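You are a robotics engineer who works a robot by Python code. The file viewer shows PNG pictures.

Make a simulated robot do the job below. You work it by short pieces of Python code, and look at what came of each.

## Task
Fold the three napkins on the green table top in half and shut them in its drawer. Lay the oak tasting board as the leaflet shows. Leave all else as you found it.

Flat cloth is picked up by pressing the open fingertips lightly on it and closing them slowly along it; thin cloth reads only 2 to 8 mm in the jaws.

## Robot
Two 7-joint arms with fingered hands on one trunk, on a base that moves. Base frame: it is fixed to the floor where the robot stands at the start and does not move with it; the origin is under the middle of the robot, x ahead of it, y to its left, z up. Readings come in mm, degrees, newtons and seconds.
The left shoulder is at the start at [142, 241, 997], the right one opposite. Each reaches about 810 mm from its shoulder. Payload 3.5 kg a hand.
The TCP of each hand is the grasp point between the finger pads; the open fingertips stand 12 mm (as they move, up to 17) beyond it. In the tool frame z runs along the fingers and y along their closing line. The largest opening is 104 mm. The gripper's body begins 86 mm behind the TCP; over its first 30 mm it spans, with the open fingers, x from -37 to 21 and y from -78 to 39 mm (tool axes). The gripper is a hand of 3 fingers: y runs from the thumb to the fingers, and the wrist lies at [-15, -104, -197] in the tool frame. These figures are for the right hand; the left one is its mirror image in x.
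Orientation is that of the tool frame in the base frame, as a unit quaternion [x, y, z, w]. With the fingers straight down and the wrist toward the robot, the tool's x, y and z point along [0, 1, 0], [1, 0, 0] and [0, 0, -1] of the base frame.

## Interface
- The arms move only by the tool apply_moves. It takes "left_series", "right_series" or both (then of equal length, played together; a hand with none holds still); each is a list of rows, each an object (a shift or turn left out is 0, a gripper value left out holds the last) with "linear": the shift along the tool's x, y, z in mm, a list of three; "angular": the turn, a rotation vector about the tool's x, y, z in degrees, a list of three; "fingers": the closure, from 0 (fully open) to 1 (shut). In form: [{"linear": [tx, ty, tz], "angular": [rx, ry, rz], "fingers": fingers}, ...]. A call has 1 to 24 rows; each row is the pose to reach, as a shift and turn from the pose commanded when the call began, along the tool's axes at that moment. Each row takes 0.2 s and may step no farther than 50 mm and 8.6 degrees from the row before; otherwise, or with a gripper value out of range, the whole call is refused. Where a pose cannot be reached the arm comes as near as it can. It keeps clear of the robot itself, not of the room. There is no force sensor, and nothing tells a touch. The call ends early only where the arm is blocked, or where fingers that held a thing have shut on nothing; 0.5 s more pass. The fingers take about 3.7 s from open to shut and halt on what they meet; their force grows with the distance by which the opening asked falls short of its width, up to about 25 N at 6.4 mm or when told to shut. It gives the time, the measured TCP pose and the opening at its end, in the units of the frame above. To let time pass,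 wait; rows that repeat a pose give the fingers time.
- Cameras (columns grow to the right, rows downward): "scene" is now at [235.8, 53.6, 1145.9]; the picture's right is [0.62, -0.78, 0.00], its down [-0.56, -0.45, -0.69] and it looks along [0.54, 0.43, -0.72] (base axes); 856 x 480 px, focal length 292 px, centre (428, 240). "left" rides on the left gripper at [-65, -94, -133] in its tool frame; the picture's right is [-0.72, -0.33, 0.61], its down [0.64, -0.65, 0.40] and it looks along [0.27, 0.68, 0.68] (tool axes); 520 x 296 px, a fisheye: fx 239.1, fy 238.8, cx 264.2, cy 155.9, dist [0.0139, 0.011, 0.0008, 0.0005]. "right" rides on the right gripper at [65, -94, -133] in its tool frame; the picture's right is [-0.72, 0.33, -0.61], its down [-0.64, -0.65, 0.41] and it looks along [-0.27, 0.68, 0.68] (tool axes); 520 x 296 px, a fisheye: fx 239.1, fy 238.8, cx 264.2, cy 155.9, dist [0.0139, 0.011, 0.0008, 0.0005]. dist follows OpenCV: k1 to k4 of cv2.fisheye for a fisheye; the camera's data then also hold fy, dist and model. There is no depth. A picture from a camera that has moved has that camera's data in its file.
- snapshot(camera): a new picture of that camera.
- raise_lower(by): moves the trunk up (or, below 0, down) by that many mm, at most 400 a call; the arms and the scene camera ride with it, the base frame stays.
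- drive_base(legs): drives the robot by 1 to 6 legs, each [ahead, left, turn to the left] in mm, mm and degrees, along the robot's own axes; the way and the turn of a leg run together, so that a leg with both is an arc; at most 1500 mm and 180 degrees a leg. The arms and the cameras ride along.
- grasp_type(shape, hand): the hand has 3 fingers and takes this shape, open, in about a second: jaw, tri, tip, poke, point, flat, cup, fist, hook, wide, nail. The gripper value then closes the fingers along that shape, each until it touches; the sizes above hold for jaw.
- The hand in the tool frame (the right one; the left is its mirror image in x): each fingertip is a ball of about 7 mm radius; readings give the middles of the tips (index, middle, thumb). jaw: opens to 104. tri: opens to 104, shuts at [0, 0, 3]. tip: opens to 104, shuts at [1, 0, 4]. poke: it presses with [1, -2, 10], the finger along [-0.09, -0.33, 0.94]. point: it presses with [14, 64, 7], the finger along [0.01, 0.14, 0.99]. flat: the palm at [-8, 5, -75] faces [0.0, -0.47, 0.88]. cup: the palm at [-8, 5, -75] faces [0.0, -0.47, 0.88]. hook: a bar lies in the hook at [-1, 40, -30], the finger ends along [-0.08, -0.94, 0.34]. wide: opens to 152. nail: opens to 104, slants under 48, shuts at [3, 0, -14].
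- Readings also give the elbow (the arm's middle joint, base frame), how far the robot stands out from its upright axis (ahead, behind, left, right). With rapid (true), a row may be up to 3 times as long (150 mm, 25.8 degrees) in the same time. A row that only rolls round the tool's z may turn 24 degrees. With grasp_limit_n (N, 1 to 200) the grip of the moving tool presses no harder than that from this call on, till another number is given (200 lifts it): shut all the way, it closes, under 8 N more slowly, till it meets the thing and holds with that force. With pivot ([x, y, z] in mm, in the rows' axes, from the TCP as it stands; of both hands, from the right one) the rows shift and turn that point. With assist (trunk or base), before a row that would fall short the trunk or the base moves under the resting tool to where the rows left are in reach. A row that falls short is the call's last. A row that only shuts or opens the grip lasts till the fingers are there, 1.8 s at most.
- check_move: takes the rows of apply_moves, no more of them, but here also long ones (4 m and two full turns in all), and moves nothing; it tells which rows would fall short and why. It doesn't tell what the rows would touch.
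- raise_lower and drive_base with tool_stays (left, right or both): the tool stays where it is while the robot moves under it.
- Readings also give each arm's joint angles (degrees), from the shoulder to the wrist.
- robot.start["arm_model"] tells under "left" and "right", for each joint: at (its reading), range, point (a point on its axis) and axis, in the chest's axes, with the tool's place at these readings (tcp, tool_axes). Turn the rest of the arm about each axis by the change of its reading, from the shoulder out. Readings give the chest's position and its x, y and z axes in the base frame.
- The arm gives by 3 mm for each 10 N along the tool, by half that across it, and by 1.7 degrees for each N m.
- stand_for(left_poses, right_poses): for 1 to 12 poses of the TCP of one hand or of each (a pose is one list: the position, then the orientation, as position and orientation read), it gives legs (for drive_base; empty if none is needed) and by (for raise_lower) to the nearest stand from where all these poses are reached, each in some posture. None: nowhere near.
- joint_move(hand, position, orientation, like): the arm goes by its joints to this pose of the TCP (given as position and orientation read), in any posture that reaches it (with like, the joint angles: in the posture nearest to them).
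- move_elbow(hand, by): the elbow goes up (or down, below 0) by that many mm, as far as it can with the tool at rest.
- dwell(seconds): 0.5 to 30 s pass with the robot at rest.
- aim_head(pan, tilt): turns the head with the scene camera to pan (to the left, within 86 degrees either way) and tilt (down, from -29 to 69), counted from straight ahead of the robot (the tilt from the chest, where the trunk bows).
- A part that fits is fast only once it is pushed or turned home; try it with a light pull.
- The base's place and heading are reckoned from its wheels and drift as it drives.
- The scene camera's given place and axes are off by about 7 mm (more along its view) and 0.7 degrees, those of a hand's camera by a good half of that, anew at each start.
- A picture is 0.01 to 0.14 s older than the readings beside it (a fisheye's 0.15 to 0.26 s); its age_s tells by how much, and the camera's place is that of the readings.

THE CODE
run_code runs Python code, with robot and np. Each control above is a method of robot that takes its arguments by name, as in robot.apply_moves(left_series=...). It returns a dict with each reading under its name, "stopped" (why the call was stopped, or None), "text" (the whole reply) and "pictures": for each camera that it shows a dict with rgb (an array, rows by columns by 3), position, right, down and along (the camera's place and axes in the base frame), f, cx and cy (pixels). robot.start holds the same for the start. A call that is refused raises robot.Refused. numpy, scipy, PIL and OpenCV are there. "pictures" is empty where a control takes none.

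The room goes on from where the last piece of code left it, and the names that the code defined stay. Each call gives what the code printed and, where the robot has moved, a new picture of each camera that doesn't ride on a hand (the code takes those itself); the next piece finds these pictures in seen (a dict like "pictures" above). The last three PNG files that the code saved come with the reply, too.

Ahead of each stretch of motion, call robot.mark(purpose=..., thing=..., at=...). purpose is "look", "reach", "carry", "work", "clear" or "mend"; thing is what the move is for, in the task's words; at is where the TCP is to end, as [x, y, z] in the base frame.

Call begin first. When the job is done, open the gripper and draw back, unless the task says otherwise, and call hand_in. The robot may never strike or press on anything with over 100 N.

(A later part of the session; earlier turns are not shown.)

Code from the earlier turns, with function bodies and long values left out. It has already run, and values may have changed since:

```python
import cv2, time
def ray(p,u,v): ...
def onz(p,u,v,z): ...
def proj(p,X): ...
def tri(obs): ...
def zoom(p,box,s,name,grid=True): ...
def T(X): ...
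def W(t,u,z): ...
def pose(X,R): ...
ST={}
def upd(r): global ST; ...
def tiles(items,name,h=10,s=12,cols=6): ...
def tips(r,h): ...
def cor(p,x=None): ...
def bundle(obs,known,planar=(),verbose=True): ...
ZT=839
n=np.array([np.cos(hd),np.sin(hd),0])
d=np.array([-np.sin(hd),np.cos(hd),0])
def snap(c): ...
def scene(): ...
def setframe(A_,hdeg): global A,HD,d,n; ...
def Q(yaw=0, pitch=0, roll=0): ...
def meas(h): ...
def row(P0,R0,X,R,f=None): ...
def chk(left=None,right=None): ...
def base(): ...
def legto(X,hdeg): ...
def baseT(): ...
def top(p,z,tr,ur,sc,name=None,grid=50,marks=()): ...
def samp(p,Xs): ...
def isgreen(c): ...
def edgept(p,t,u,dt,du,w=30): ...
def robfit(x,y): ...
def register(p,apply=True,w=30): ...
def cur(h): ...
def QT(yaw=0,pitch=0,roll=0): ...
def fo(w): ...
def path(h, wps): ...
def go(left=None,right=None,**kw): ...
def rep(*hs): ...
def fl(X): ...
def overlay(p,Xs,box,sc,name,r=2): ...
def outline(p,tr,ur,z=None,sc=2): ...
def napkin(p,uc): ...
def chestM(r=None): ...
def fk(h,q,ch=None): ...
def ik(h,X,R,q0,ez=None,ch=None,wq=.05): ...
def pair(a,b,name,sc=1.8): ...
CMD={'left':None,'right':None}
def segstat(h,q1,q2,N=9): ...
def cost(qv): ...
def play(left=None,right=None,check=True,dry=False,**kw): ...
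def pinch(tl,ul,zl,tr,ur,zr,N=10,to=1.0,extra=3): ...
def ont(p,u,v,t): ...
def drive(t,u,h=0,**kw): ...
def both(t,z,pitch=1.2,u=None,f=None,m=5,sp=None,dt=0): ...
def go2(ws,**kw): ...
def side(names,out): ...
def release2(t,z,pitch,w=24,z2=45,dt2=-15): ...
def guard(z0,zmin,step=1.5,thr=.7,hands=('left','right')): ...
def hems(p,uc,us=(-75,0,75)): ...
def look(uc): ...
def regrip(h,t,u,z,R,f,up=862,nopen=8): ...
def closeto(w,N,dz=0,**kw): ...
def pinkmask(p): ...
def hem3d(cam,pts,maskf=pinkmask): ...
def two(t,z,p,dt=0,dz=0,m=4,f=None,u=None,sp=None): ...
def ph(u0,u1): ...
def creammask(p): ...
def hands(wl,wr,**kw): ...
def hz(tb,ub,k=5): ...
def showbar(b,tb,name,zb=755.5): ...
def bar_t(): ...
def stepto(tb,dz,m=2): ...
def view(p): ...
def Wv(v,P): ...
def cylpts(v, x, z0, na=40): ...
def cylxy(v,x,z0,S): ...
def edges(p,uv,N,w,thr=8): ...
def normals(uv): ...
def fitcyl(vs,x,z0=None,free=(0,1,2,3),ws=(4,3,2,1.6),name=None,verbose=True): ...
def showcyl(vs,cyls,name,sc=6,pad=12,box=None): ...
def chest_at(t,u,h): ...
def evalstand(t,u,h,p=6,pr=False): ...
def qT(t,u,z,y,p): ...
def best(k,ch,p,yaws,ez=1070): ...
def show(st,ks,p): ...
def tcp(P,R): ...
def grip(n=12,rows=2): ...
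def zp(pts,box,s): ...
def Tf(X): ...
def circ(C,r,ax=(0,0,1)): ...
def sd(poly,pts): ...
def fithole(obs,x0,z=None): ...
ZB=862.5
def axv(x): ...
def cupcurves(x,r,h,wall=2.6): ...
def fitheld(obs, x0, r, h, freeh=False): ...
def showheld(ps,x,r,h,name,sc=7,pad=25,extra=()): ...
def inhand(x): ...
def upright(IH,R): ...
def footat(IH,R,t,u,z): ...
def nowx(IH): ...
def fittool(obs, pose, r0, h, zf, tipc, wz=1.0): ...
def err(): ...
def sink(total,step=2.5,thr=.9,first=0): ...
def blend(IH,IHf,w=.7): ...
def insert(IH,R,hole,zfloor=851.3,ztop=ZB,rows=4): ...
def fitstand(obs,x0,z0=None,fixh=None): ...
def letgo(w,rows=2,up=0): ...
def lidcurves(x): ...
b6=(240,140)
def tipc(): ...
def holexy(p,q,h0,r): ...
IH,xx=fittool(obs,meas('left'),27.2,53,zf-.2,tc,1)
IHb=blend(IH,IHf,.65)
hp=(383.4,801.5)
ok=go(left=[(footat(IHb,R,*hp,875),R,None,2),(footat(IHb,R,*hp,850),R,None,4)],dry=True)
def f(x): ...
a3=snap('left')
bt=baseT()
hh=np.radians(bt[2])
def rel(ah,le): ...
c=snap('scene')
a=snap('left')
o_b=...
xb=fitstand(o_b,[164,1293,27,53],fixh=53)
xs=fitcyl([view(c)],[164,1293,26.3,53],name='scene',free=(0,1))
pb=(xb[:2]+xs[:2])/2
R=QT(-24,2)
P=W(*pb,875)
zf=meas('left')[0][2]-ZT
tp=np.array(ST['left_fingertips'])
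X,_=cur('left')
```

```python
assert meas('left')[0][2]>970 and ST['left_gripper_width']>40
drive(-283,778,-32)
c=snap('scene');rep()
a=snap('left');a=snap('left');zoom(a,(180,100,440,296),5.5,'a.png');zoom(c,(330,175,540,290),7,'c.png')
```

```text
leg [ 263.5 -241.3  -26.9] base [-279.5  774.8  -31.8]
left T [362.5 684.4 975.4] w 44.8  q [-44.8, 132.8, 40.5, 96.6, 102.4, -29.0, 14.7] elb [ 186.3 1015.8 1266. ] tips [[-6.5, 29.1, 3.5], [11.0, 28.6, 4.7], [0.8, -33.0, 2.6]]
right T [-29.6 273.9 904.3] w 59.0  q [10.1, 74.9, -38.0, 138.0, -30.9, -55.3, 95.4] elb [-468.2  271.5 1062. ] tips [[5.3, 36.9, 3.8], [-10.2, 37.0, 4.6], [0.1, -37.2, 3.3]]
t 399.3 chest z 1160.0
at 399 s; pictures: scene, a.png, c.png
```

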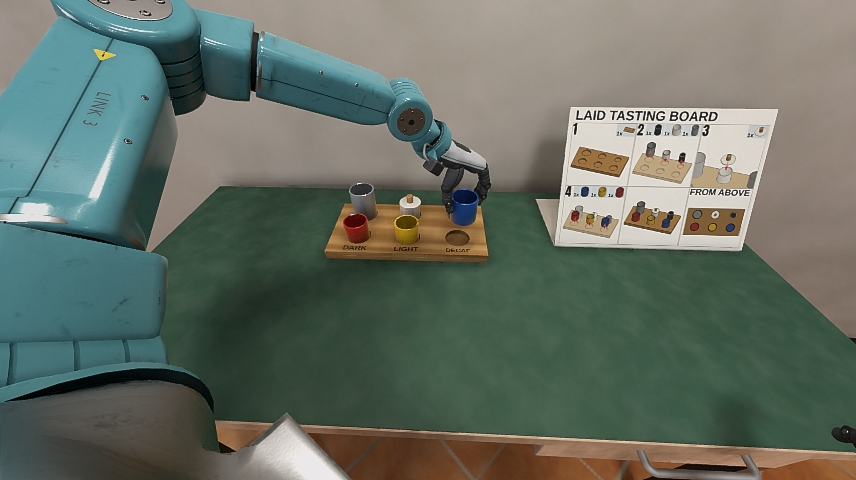

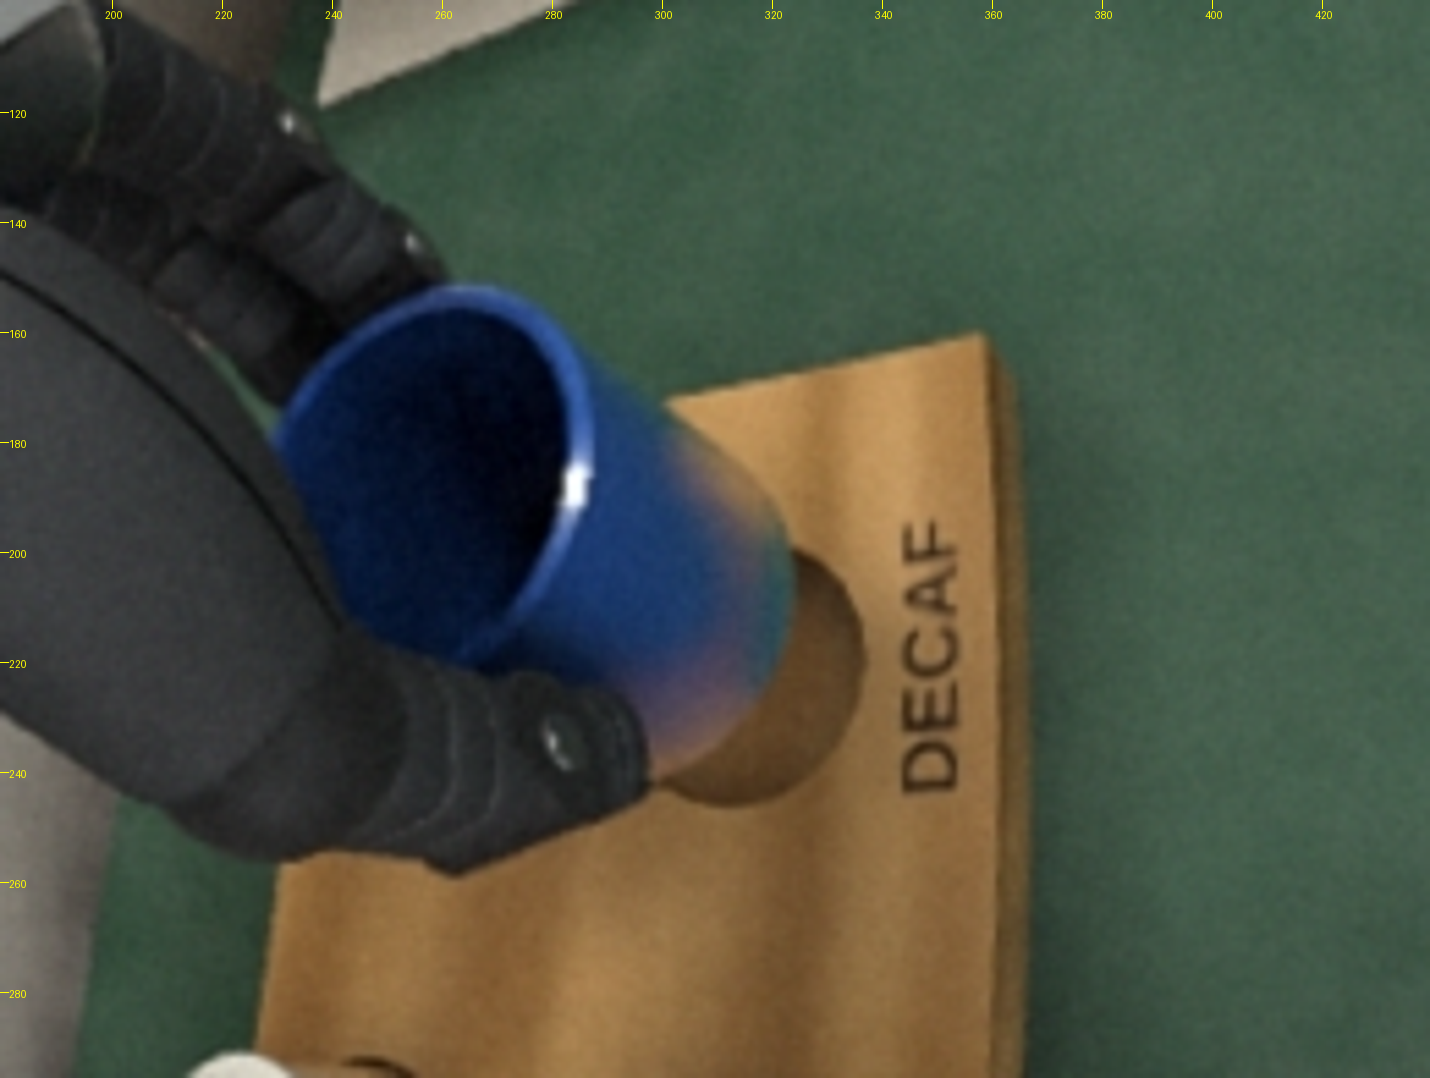

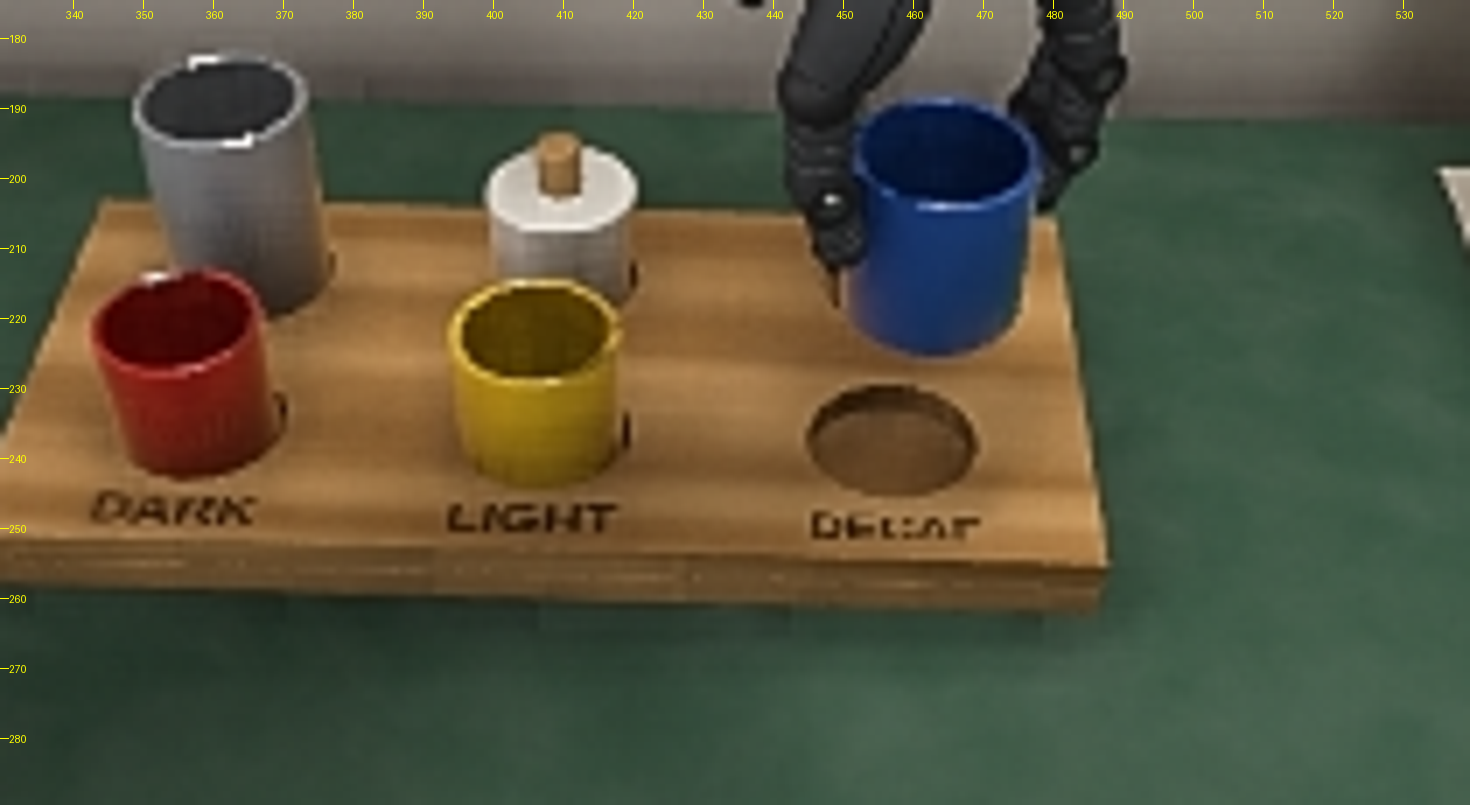

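```python
bh=(180,100)
obs=[(a,'sil',zp([(600,362),(665,403),(725,442),(768,490),(790,548),(796,600),(783,662),(755,718),(710,758),(660,783)],bh,5.5)),
(a,'rim',zp([(272,440),(305,378),(362,320),(420,290),(475,283),(532,303),(573,355),(593,430),(586,510),(557,578),(510,640)],bh,5.5)),
(a,'inner',zp([(325,392),(390,333),(465,308),(520,328),(558,385),(567,450),(549,530),(510,605),(455,652)],bh,5.5))]
tc=tipc();print(tc);tc=np.array([tc[0]*.3,tc[1]])
IH,xx=fittool(obs,meas('left'),27.2,53,zf,tc,1)
IHf,xf=fittool(obs,meas('left'),27.2,53,zf,tc,.01)
qs=zp([(806,435),(830,398),(885,383),(950,402),(978,445),(955,482),(900,496),(835,478)],(330,175),7)
qh=zp([(795,548),(835,575),(860,620),(867,665),(850,730),(805,783),(735,808),(690,800),(660,784)],bh,5.5)
hs=holexy(c,qs,(378,679),28.3);hh_=holexy(a,qh,(378,679),28.3);print(hs,hh_)
hp=tuple((hs[0]+hh_[0])/2)
assert np.hypot(*(hs[0]-hh_[0]))<5
IHb=blend(IH,IHf,.65);R=upright(IHb,QT(-58,2))
robot.mark(purpose='carry',thing='blue cup',at=fl(footat(IHb,R,*hp,851)))
ok=go(left=[(footat(IHb,R,*hp,885),R,None,3),(footat(IHb,R,*hp,848),R,None,4)],dry=True)
if ok:
    go(left=[(footat(IHb,R,*hp,885),R,None,3),(footat(IHb,R,*hp,865.5),R,None,3)]);print(nowx(IHb))
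    a=snap('left');a=snap('left');c=snap('scene')
    zoom(a,(220,135,350,255),9,'a.png');x_,y_=proj(c,W(*hp,875)).astype(int);zoom(c,(x_-25,y_-32,x_+25,y_+26),16,'c.png')
```

```text
[ 1.4 -1.5]
foot [ 0.7 -1.  39.4] tilt [-1.2  1.4] r,wall,h [27.3  3.6 54.4] res 0.50 centre [-0.  -0.1  3.3]
foot [ 0.  -2.3 36.5] tilt [-1.   1.9] r,wall,h [27.3  3.6 52.6] res 0.49 centre [-0.6 -1.3  3.3]
(array([384.1, 691.5]), 0.11) (array([384.2, 676.9]), 0.2)
Traceback (most recent call last):
  File "code186", line 12, in <module>
    assert np.hypot(*(hs[0]-hh_[0]))<5
           ^^^^^^^^^^^^^^^^^^^^^^^^^^^
AssertionError
at 399 s; pictures: none, as the robot has not moved
```

```python
c_old,a_old=c,a
c=snap('scene');a=snap('left')
for p0,p1,sl in[(c_old,c,np.s_[170:290,320:440]),(a_old,a,np.s_[150:296,330:460])]:
    print(cv2.phaseCorrelate(*[cv2.cvtColor(p['rgb'][sl],cv2.COLOR_RGB2GRAY).astype(np.float32) for p in(p0,p1)]),T(p0['position']),T(p1['position']),np.round(p0['along'],4),np.round(p1['along'],4))
zoom(c,(330,175,540,290),7,'c.png');zoom(a,(180,100,440,296),5.5,'a.png')
```

```text
((-0.011898672883965844, 0.004350105178403396), 0.9970297541883256) [-119.6  728.8 1318.4] [-119.6  728.8 1318.4] [ 0.7  0.3 -0.7] [ 0.7  0.3 -0.7]
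((0.5015405256757219, 0.030736821065033837), 0.9504175245496962) [ 257.8  735.8 1097.3] [ 257.8  735.8 1097.3] [ 0.7 -0.2 -0.7] [ 0.7 -0.2 -0.7]
at 399 s; pictures: c.png, a.png
```

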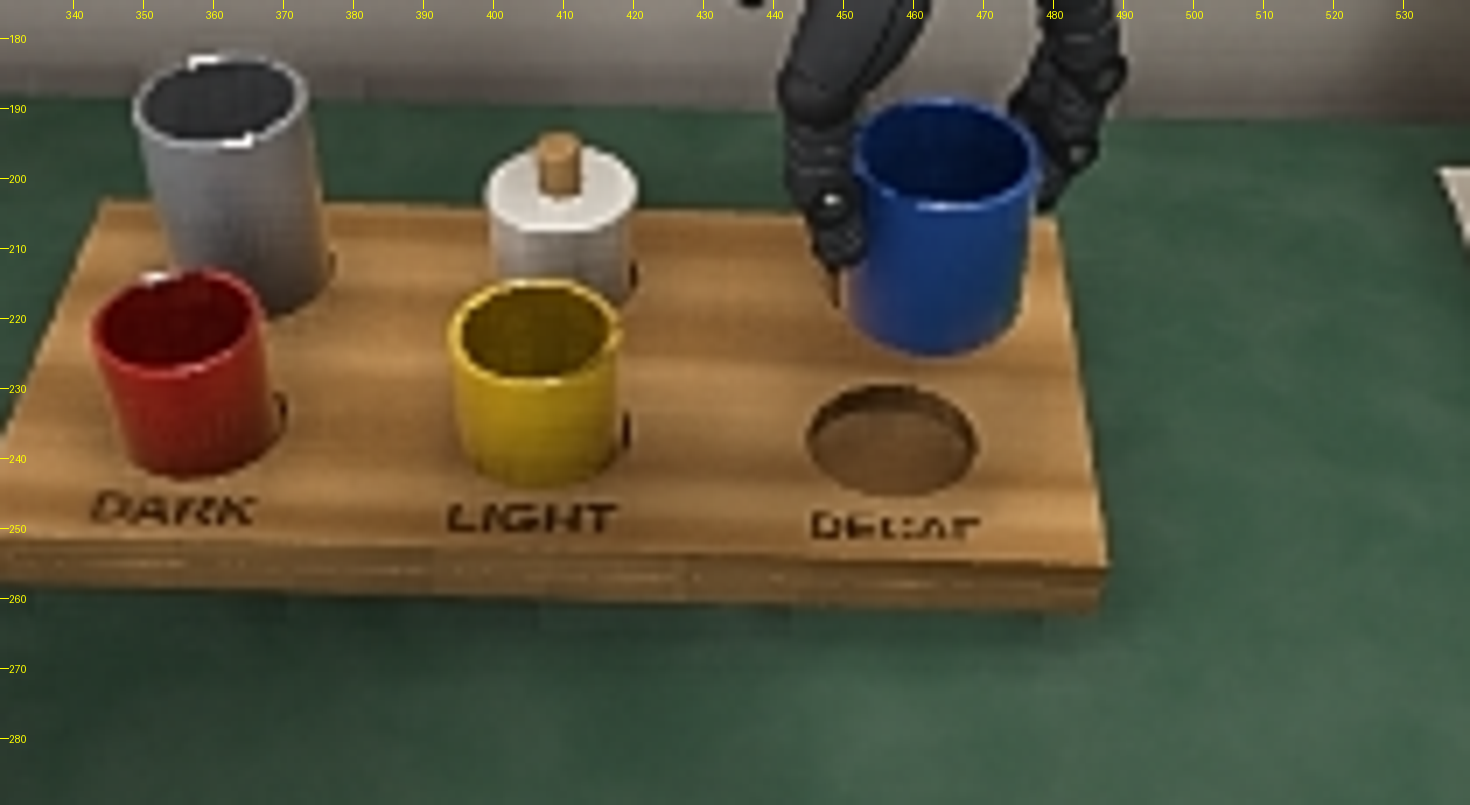

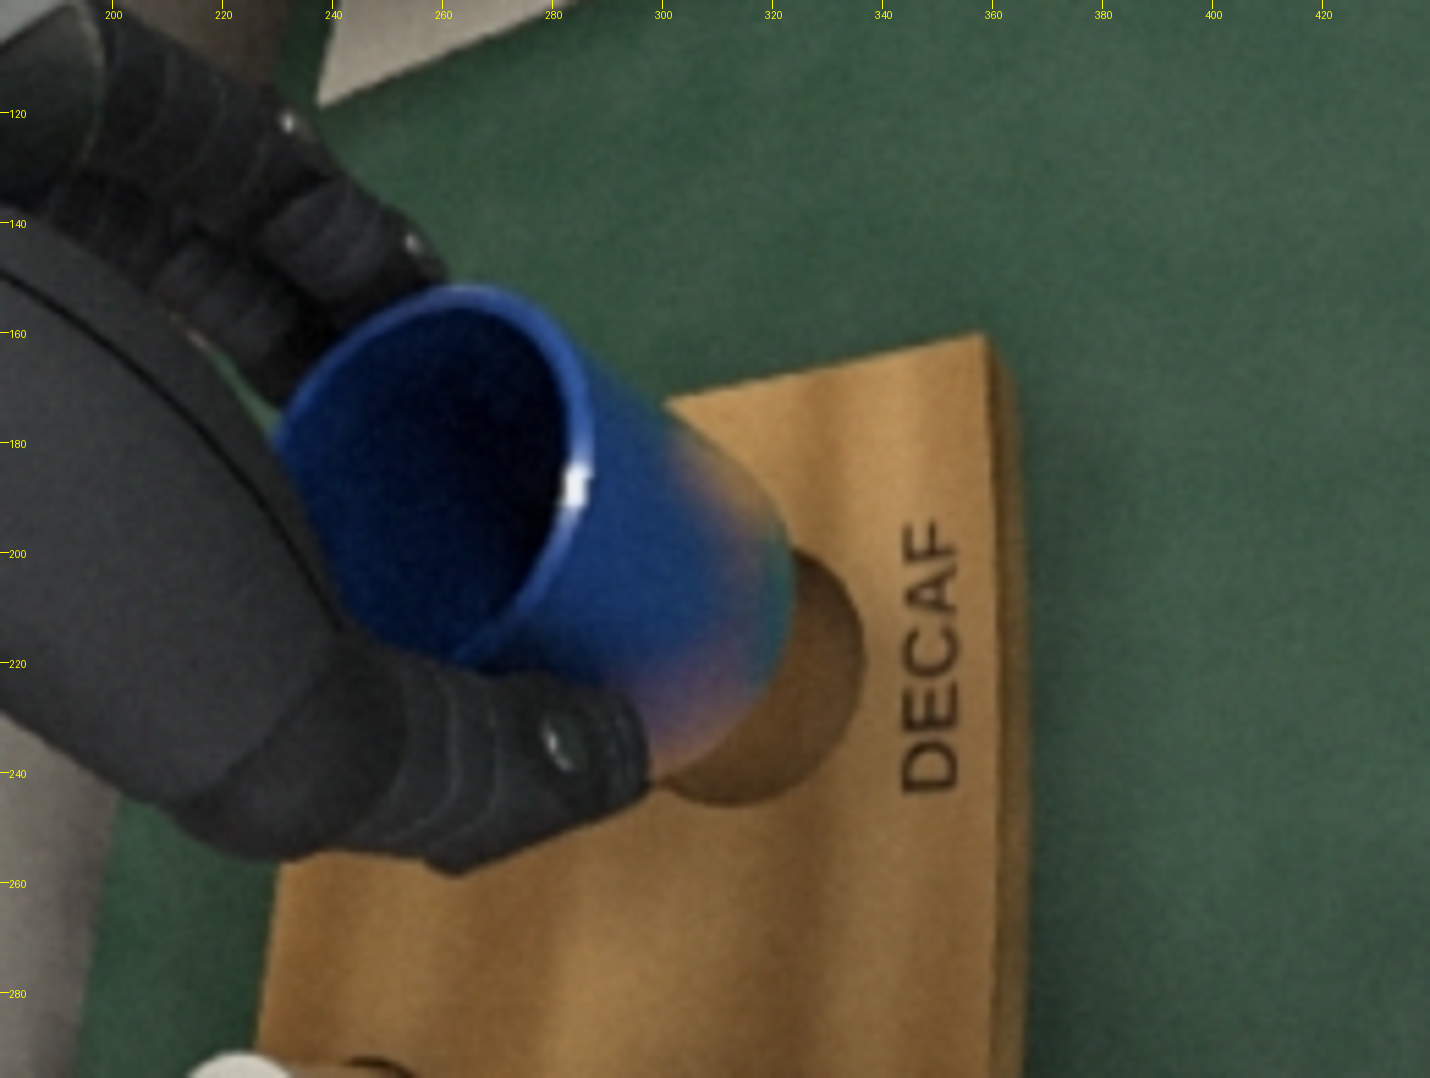

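```python
IHb=blend(IH,IHf,.65)
print('corner scene',T(onz(c,*zp((1108,566),(330,175),7),ZB)),'hand',T(onz(a,*zp((985,331),bh,5.5),ZB)))
X,e=tri([(c,*zp((1108,566),(330,175),7)),(a,*zp((985,331),bh,5.5))]);print(T(X),e)
print('hole centre scene',T(onz(c,*zp((892,440),(330,175),7),ZB)))
showheld([a,c],nowx(IHb),xx[5],xx[7],'f.png',sc=6,pad=25,extra=[circ(W(*hs[0],ZB),28.3),circ(W(*hh_[0],ZB),28.3)])
print(T(c['position']),T(c['raw']['position']),ST['chest position'],ST['robot x, y, heading'])
```

```text
corner scene [328.8 625.6 862.5] hand [329.3 611.  862.5]
[323.  622.9 873.5] [array([ 2.2, -1.6]), array([2.9, 4.6])]
hole centre scene [383.1 691.5 862.5]
[-119.6  728.8 1318.4] [-115.8  732.6 1313.1] [186.2, 661.3, 1160.0] [126.5, 674.4, -11.8]
at 399 s; pictures: f.png
```

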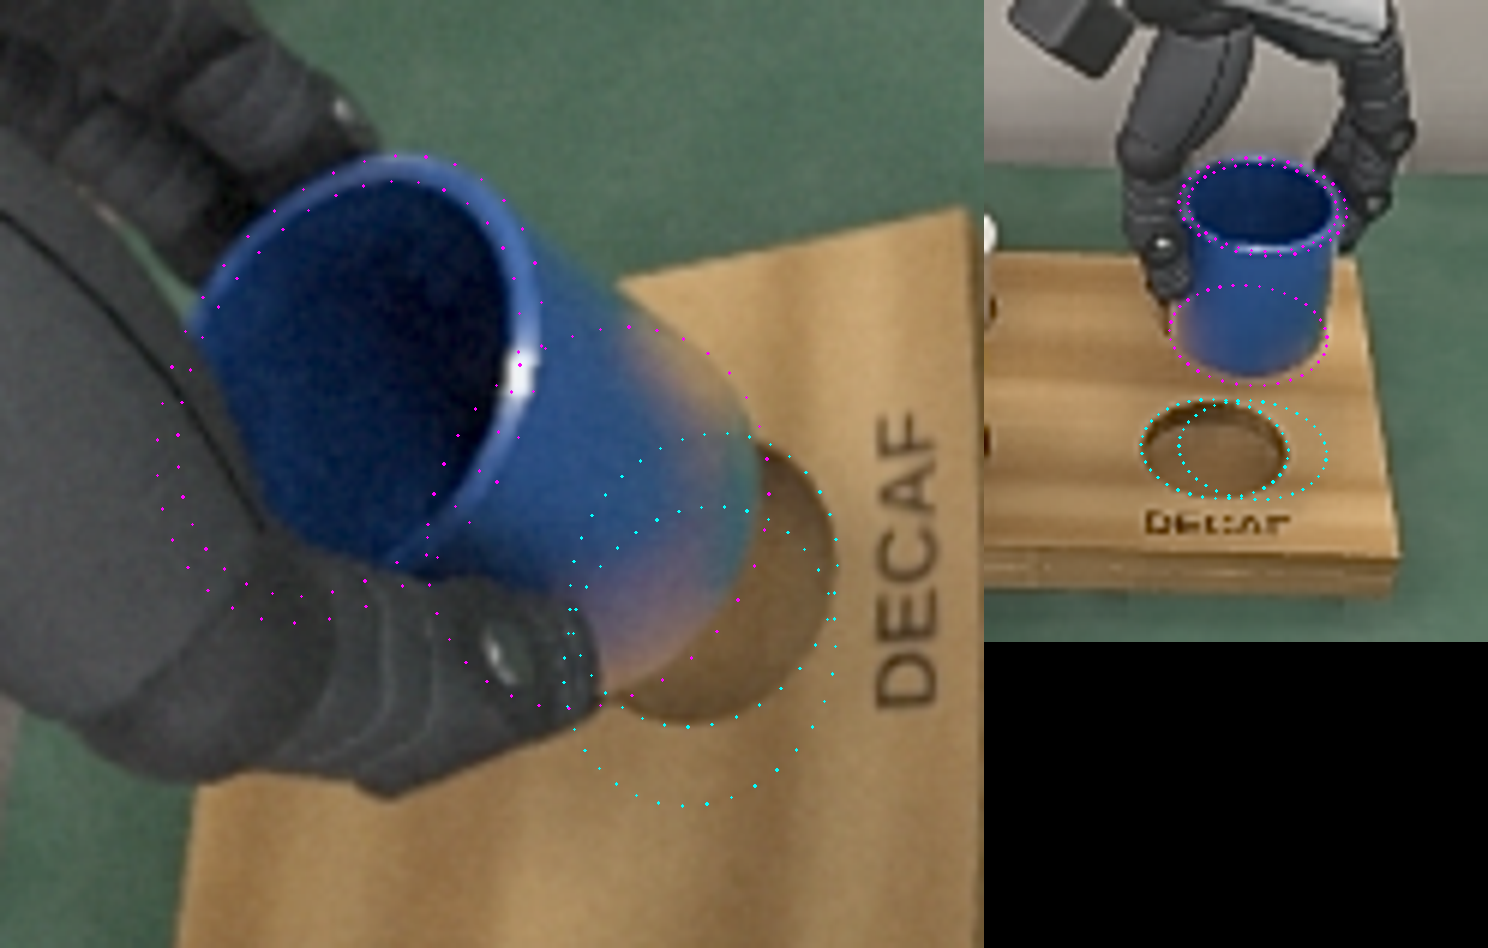

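```python
print(a['raw'].get('age_s'),c['raw'].get('age_s'))
def still():
    global a,c
    keep=dict(CMD);upd(robot.dwell(seconds=0.5));CMD.update(keep)
    a=snap('left');c=snap('scene')
still();rep('left')
zoom(c,(330,175,540,290),7,'c.png');zoom(a,(180,100,440,296),5.5,'a.png')
```

```text
0.211 0.041
left T [362.  686.2 975.7] w 44.8  q [-44.8, 132.7, 40.5, 96.6, 102.4, -28.9, 14.7] elb [ 185.7 1017.  1266. ] tips [[-6.5, 29.1, 3.5], [11.0, 28.6, 4.7], [0.8, -33.0, 2.6]]
t 399.8 chest z 1160.1
at 400 s; pictures: scene, c.png, a.png
```

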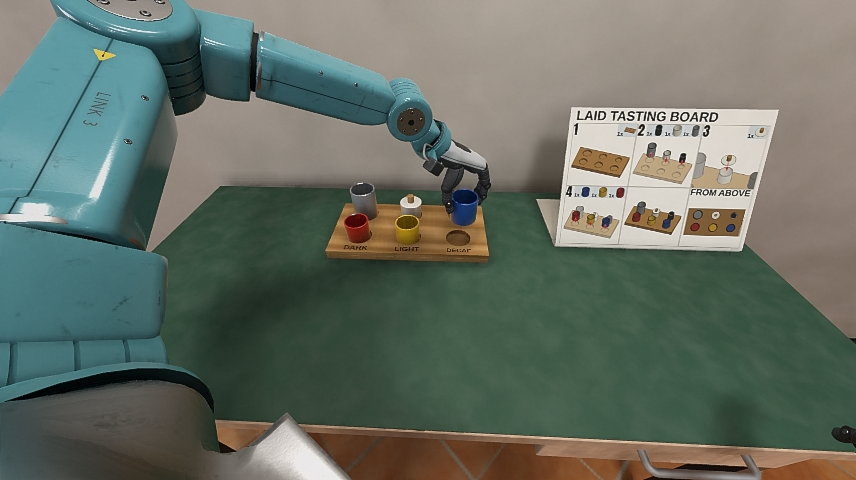

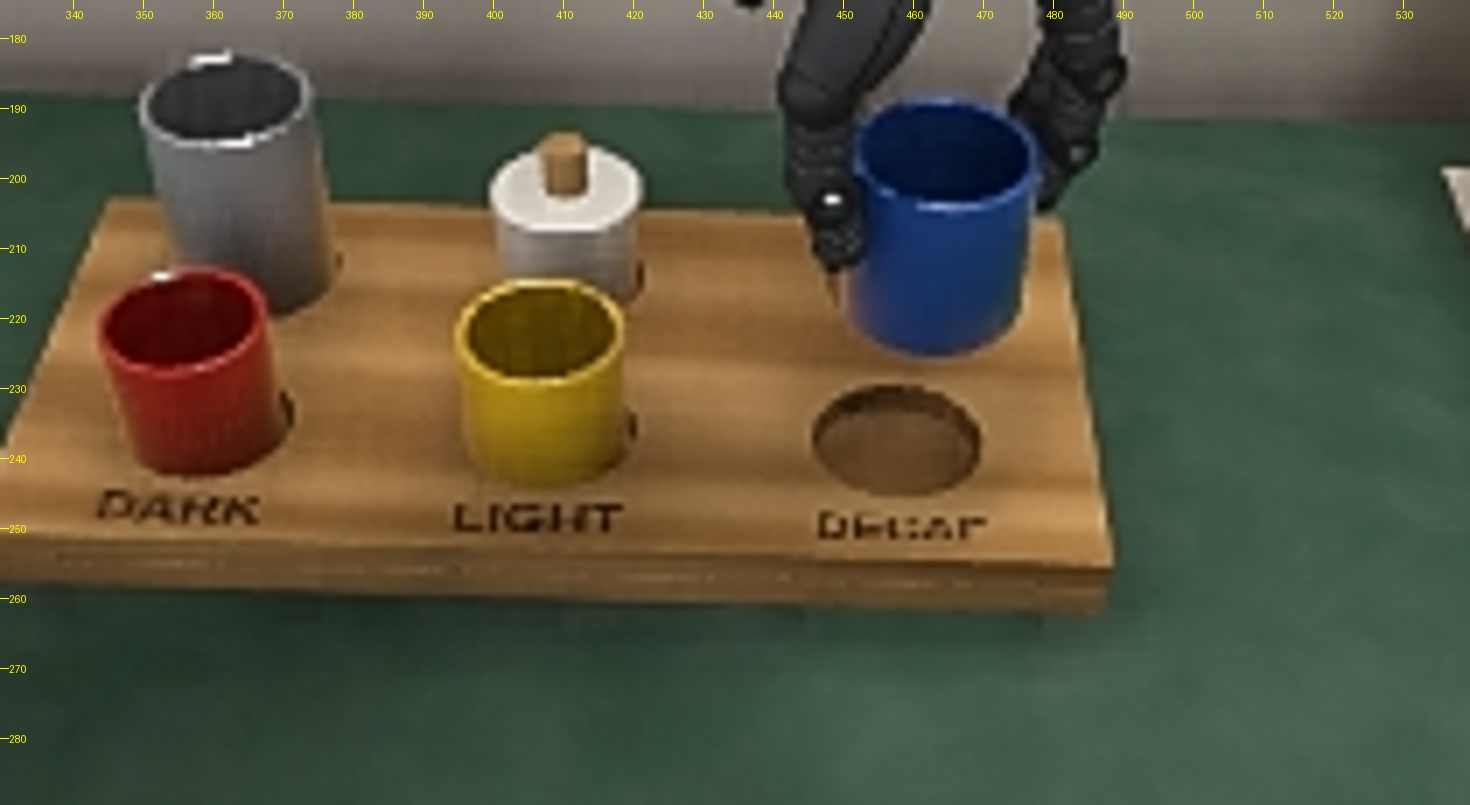

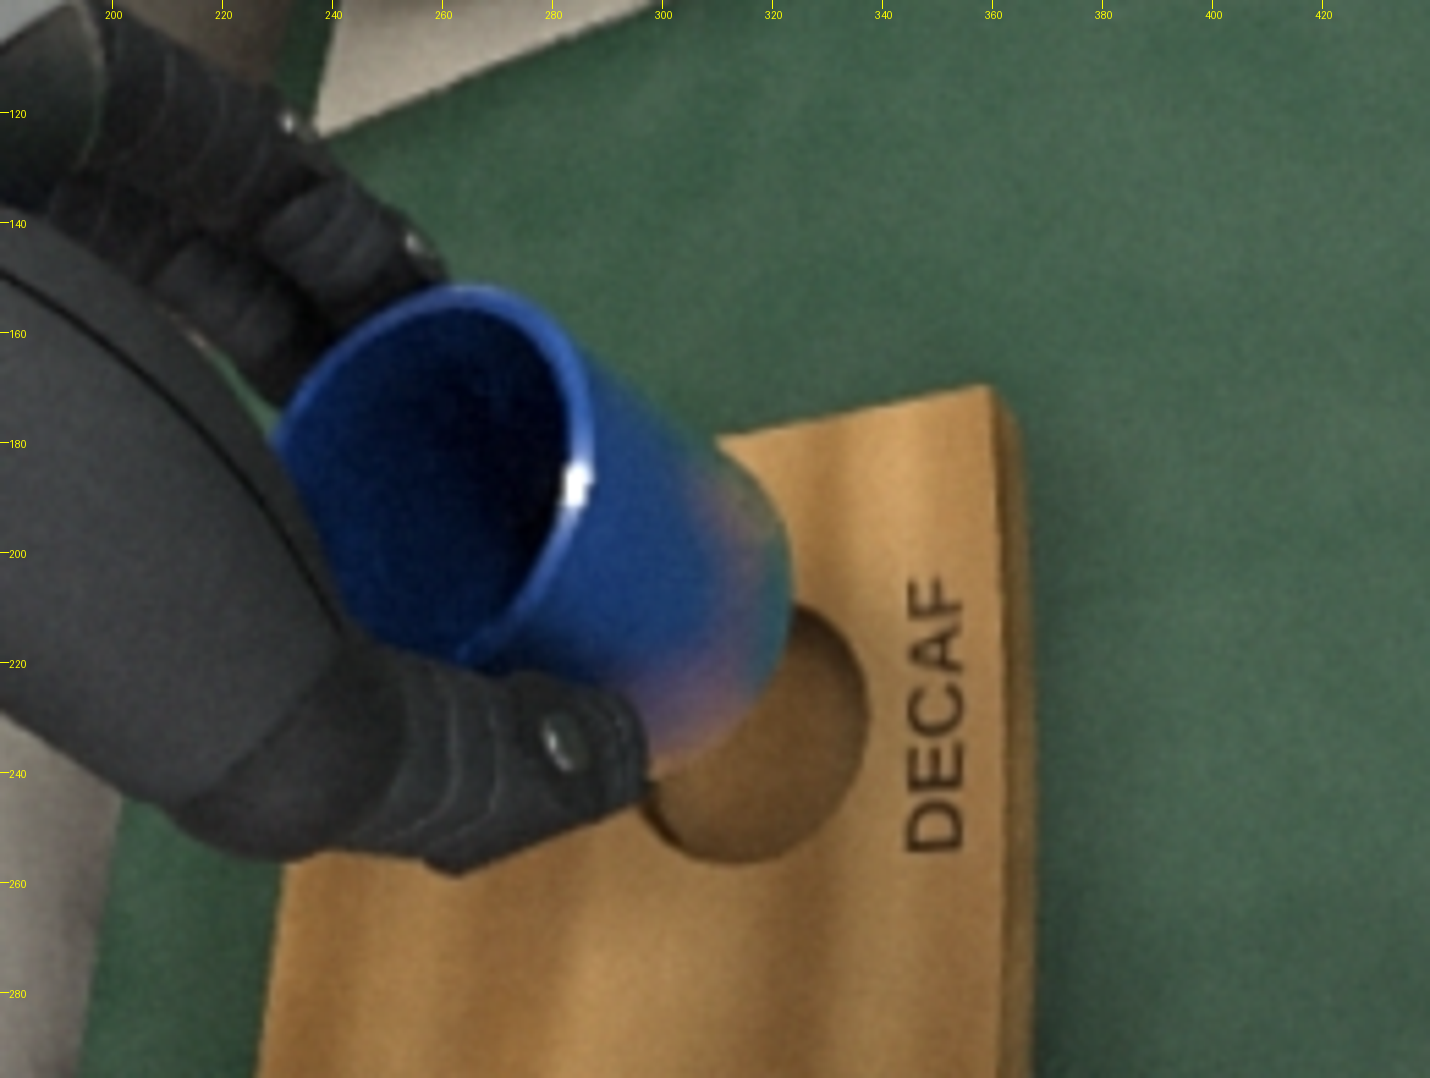

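```python
qs=zp([(811,435),(835,398),(890,383),(955,402),(983,445),(960,482),(905,496),(840,478)],(330,175),7)
qh=zp([(795,602),(838,630),(863,675),(871,720),(854,785),(808,840),(738,865),(680,850),(642,812)],bh,5.5)
hs=holexy(c,qs,(384,690),28.3);hh_=holexy(a,qh,(384,690),28.3);print(hs,hh_)
assert np.hypot(*(hs[0]-hh_[0]))<4
hp=tuple((hs[0]+hh_[0])/2)
R=upright(IHb,QT(-58,2));CMD['left']=None
robot.mark(purpose='carry',thing='blue cup',at=fl(footat(IHb,R,*hp,851)))
ok=go(left=[(footat(IHb,R,*hp,885),R,None,3),(footat(IHb,R,*hp,848),R,None,4)],dry=True)
if ok:
    go(left=[(footat(IHb,R,*hp,885),R,None,3),(footat(IHb,R,*hp,866),R,None,3)]);still();print(nowx(IHb),err())
    zoom(a,(220,135,350,255),9,'a.png');x_,y_=proj(c,W(*hp,875)).astype(int);zoom(c,(x_-25,y_-32,x_+25,y_+26),16,'c.png')
```

```text
(array([384.3, 691.8]), 0.1) (array([382.7, 689.9]), 0.26)
left rows 7 max step 23.1 0.5
every row is in reach
left T [384.4 690.4 905.3] w 44.8 err [ 0.2 -0.1 -0.1] [ 0.2  0.3 -0.1] q [-56.4, 134.2, 41.1, 89.1, 103.3, -22.0, 9.8] elb [ 202.6  999.3 1228. ] tips [[-6.5, 29.1, 3.5], [11.0, 28.6, 4.7], [0.8, -33.0, 2.6]]
t 401.2 chest z 1160.1
[383.8 690.8 866.1  -0.1  -0.3   3. ] [ 0.2 -0.2  0.1]
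at 402 s; pictures: scene, a.png, c.png
```

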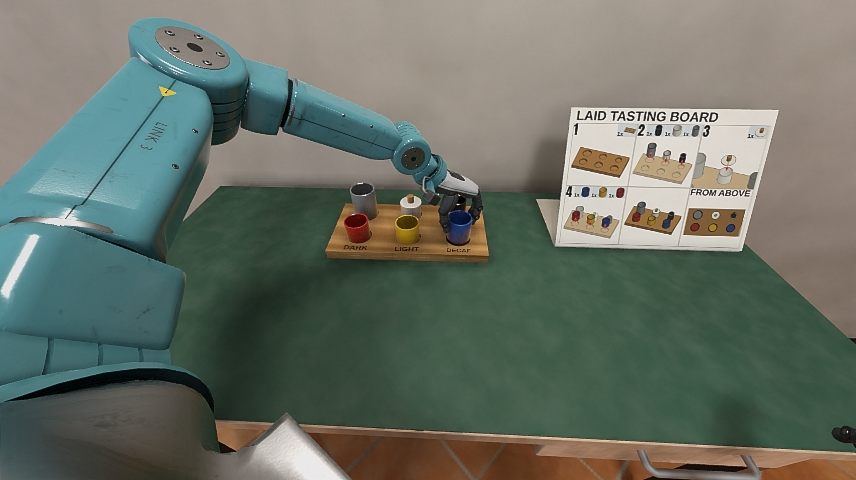

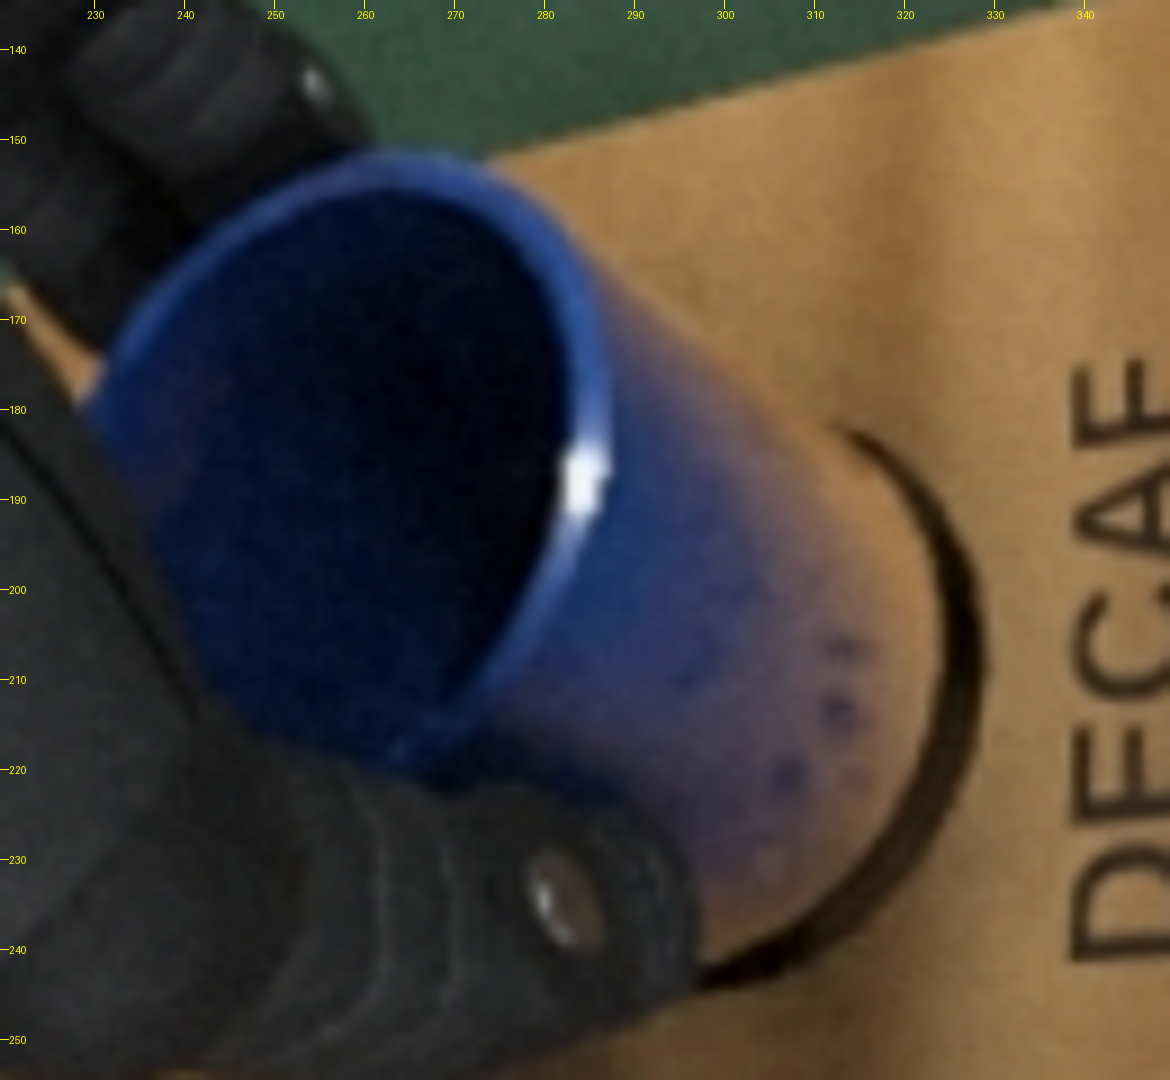

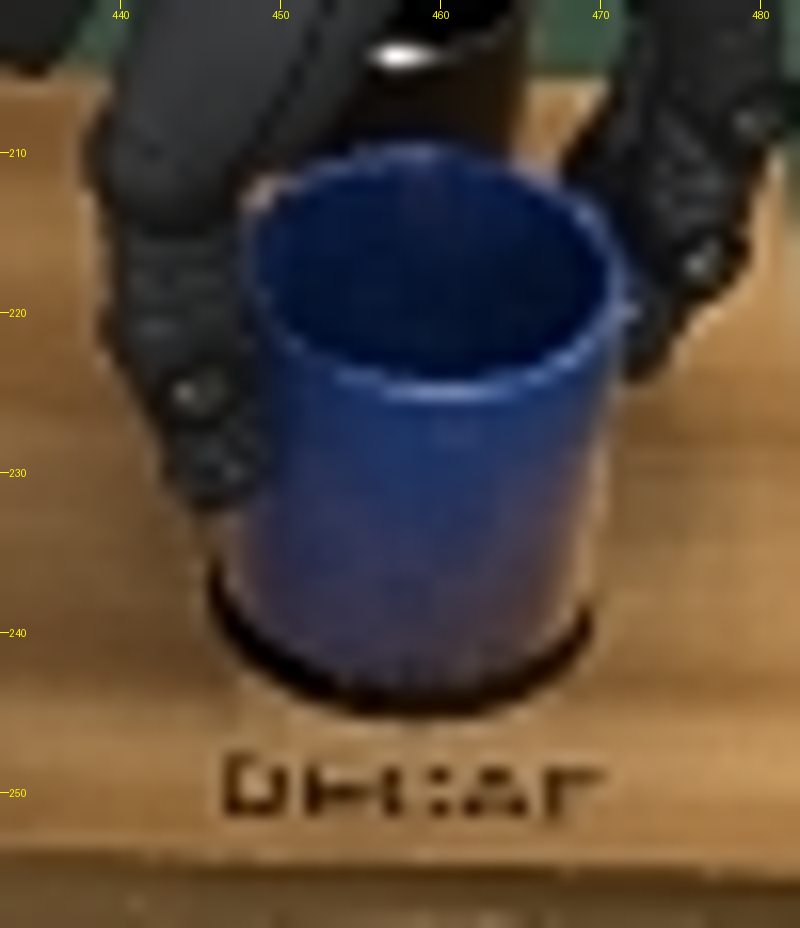

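```python
robot.mark(purpose='carry',thing='blue cup',at=fl(W(384,690.7,890)))
X,R=cur('left'); X=X-n*.4+d*.3
r=go(left=[(X-np.array([0,0,10]),R,None,2)],check=False)
print(err()); print(nowx(IHb)); rep()
```

```text
left T [383.7 691.1 895.6] w 44.8 err [-0.1  0.3  0.2] [ 0.2  0.3 -0.1] q [-57.3, 134.5, 40.4, 89.0, 102.4, -20.5, 10.6] elb [ 203.2  997.9 1225. ] tips [[-6.5, 29.1, 3.5], [11.0, 28.6, 4.7], [0.8, -33.0, 2.6]]
t 402.6 chest z 1160.1
[-0.1  0.3  0.2]
[383.1 691.6 856.2  -0.1  -0.3   3. ]
left T [383.7 691.1 895.6] w 44.8 err [-0.1  0.3  0.2] [ 0.2  0.3 -0.1] q [-57.3, 134.5, 40.4, 89.0, 102.4, -20.5, 10.6] elb [ 203.2  997.9 1225. ] tips [[-6.5, 29.1, 3.5], [11.0, 28.6, 4.7], [0.8, -33.0, 2.6]]
right T [-29.9 275.4 905.2] w 59.0  q [10.2, 74.9, -38.1, 138.0, -30.9, -55.4, 95.3] elb [-467.9  272.5 1061. ] tips [[5.3, 36.9, 3.8], [-10.2, 37.0, 4.6], [0.1, -37.2, 3.3]]
t 402.6 chest z 1160.1
at 403 s; pictures: scene
```

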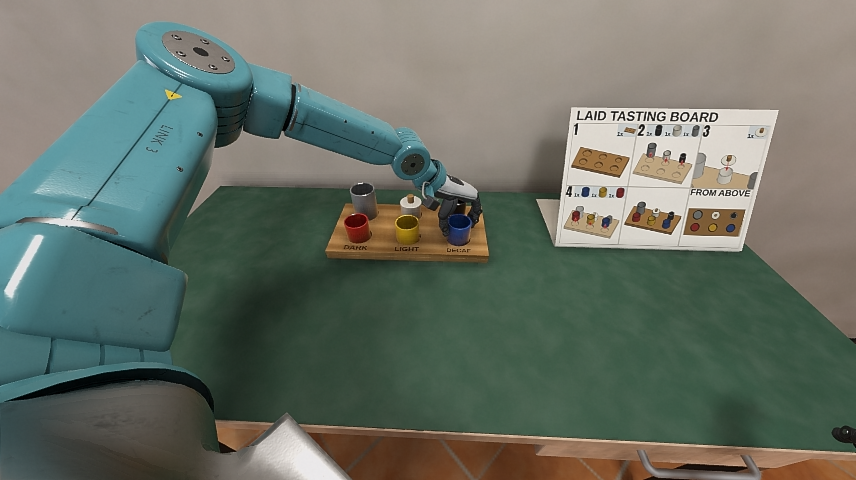

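```python
r=go(left=[(X-np.array([0,0,16.2]),R,None,2)],check=False)
print(err()); print(nowx(IHb))
a=snap('left')
from PIL import Image
Image.fromarray(a['rgb']).resize((1040,592)).save('/tmp/l.png')
```

```text
left T [383.6 690.4 890.3] w 45.0 err [-0.1 -0.5  1.1] [ 0.1  0.2 -0.1] q [-58.1, 134.9, 40.2, 88.7, 102.0, -19.7, 10.9] elb [ 204.4  995.3 1222. ] tips [[-6.5, 29.1, 3.5], [11.0, 28.6, 4.7], [0.8, -33.0, 2.6]]
t 403.2 chest z 1160.1
[-0.1 -0.5  1.1]
[383.1 690.8 850.9  -0.2  -0.2   3. ]
at 403 s; pictures: scene, l.png
```

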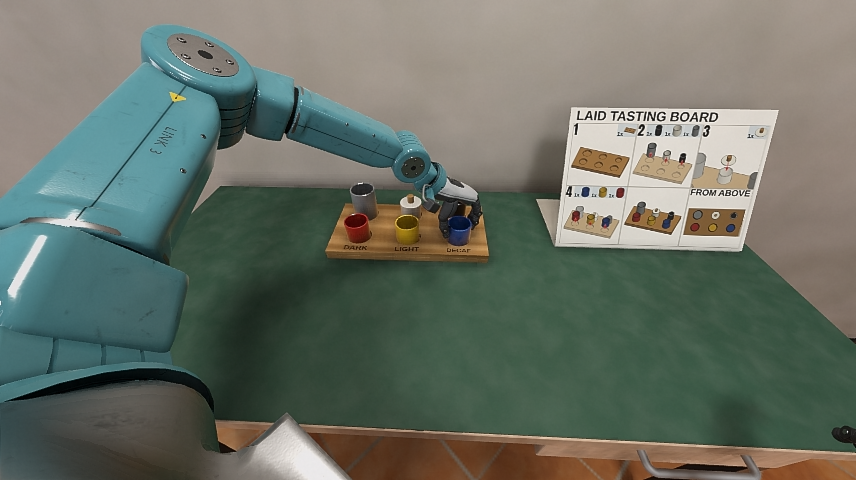

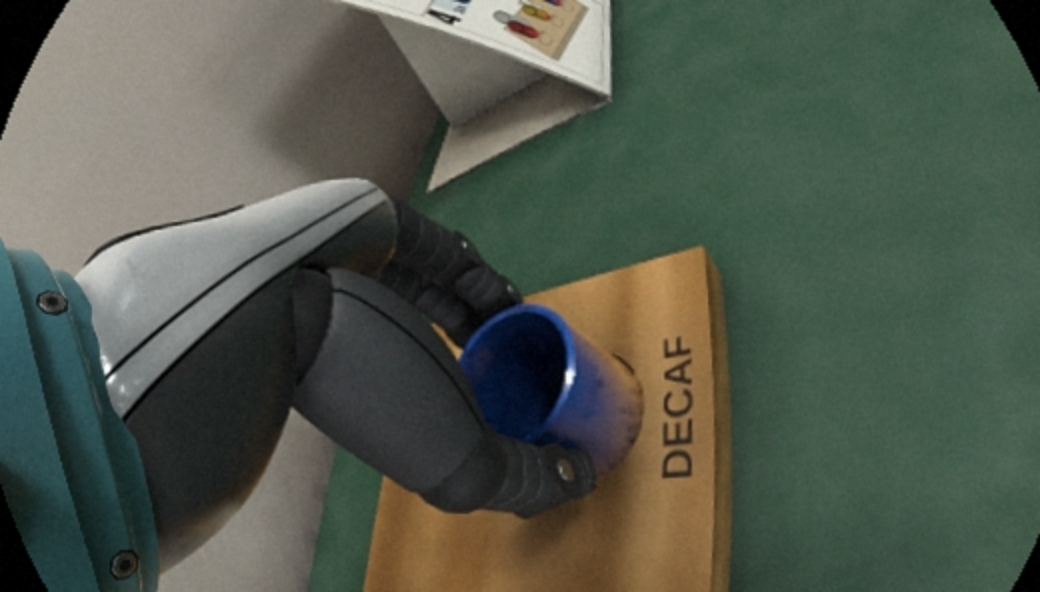

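```python
X,R=cur('left'); print(T(X))
for tgt in [(250,760,990),(200,800,1000),(150,850,1000)]:
    try:
        go(left=[(X+np.array([0,0,45]),R,None,2),(X+np.array([0,0,80]),R,None,1),(W(*tgt),R,None,7)],dry=True)
    except Exception as e: print(tgt,'ERR',e)
```

```text
[383.8 690.9 889.2]
left rows 10 max step 35.0 0
every row is in reach
left rows 10 max step 45.7 0
every row is in reach
left rows 10 max step 60.3 0
left hand would fall short: row 9, 10 (row 9: joint 4 at its end (1 is at the shoulder); short by 31.0 mm and 0.0 degrees; the last pose is in reach with the trunk moved by -150.0 mm; with assist the robot looks for a place from which the rows are in reach)
at 403 s; pictures: scene
```

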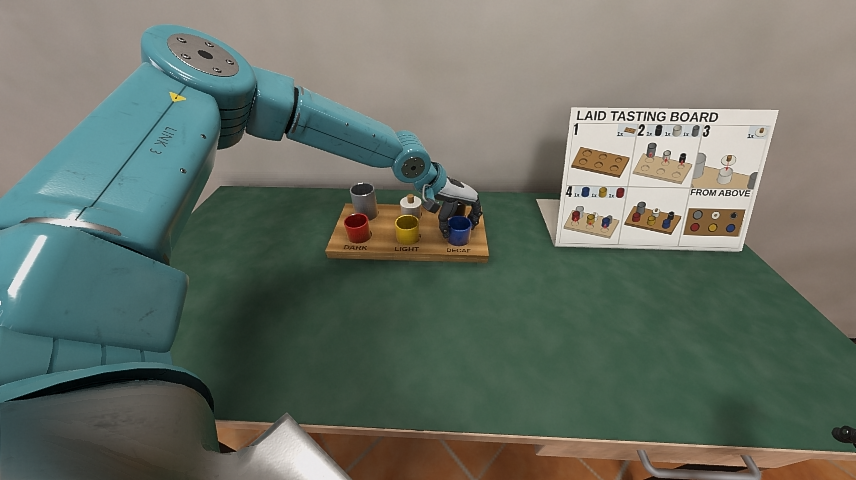

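```python
robot.mark(purpose='clear',thing='blue cup',at=fl(W(230,780,1000)))
letgo(72)
X,R=cur('left')
go(left=[(X+np.array([0,0,40]),R,None,2),(X+np.array([0,0,85]),R,None,1),(W(230,780,1000),R,None,5)])
a=snap('left')
Image.fromarray(a['rgb']).resize((1040,592)).save('/tmp/l.png')
```

```text
left T [383.5 690.8 889.6] w 72.0 err [-0.2 -0.1  0.4] [ 0.2  0.3 -0.1] q [-58.1, 134.9, 40.2, 88.7, 102.0, -19.7, 11.0] elb [ 204.4  995.3 1222. ] tips [[-5.9, 43.6, 3.8], [12.2, 41.9, 3.9], [-0.6, -44.1, 3.1]]
t 404.6 chest z 1160.1
left rows 8 max step 52.8 0
Traceback (most recent call last):
  File "code194", line 4, in <module>
    go(left=[(X+np.array([0,0,40]),R,None,2),(X+np.array([0,0,85]),R,None,1),(W(230,780,1000),R,None,5)])
    ~~^^^^^^^^^^^^^^^^^^^^^^^^^^^^^^^^^^^^^^^^^^^^^^^^^^^^^^^^^^^^^^^^^^^^^^^^^^^^^^^^^^^^^^^^^^^^^^^^^^^
  File "code18", line 44, in go
    def go(left=None,right=None,**kw): return play(left=path('left',left) if left else None,right=path('right',right) if right else None,**kw)
                                              ~~~~^^^^^^^^^^^^^^^^^^^^^^^^^^^^^^^^^^^^^^^^^^^^^^^^^^^^^^^^^^^^^^^^^^^^^^^^^^^^^^^^^^^^^^^^^^^^
  File "code32", line 16, in play
    if (ms>49.5 or ma>8.5) and not dry: raise Exception('step too long')
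                                        ^^^^^^^^^^^^^^^^^^^^^^^^^^^^^^^^
Exception: step too long
at 405 s; pictures: scene
```

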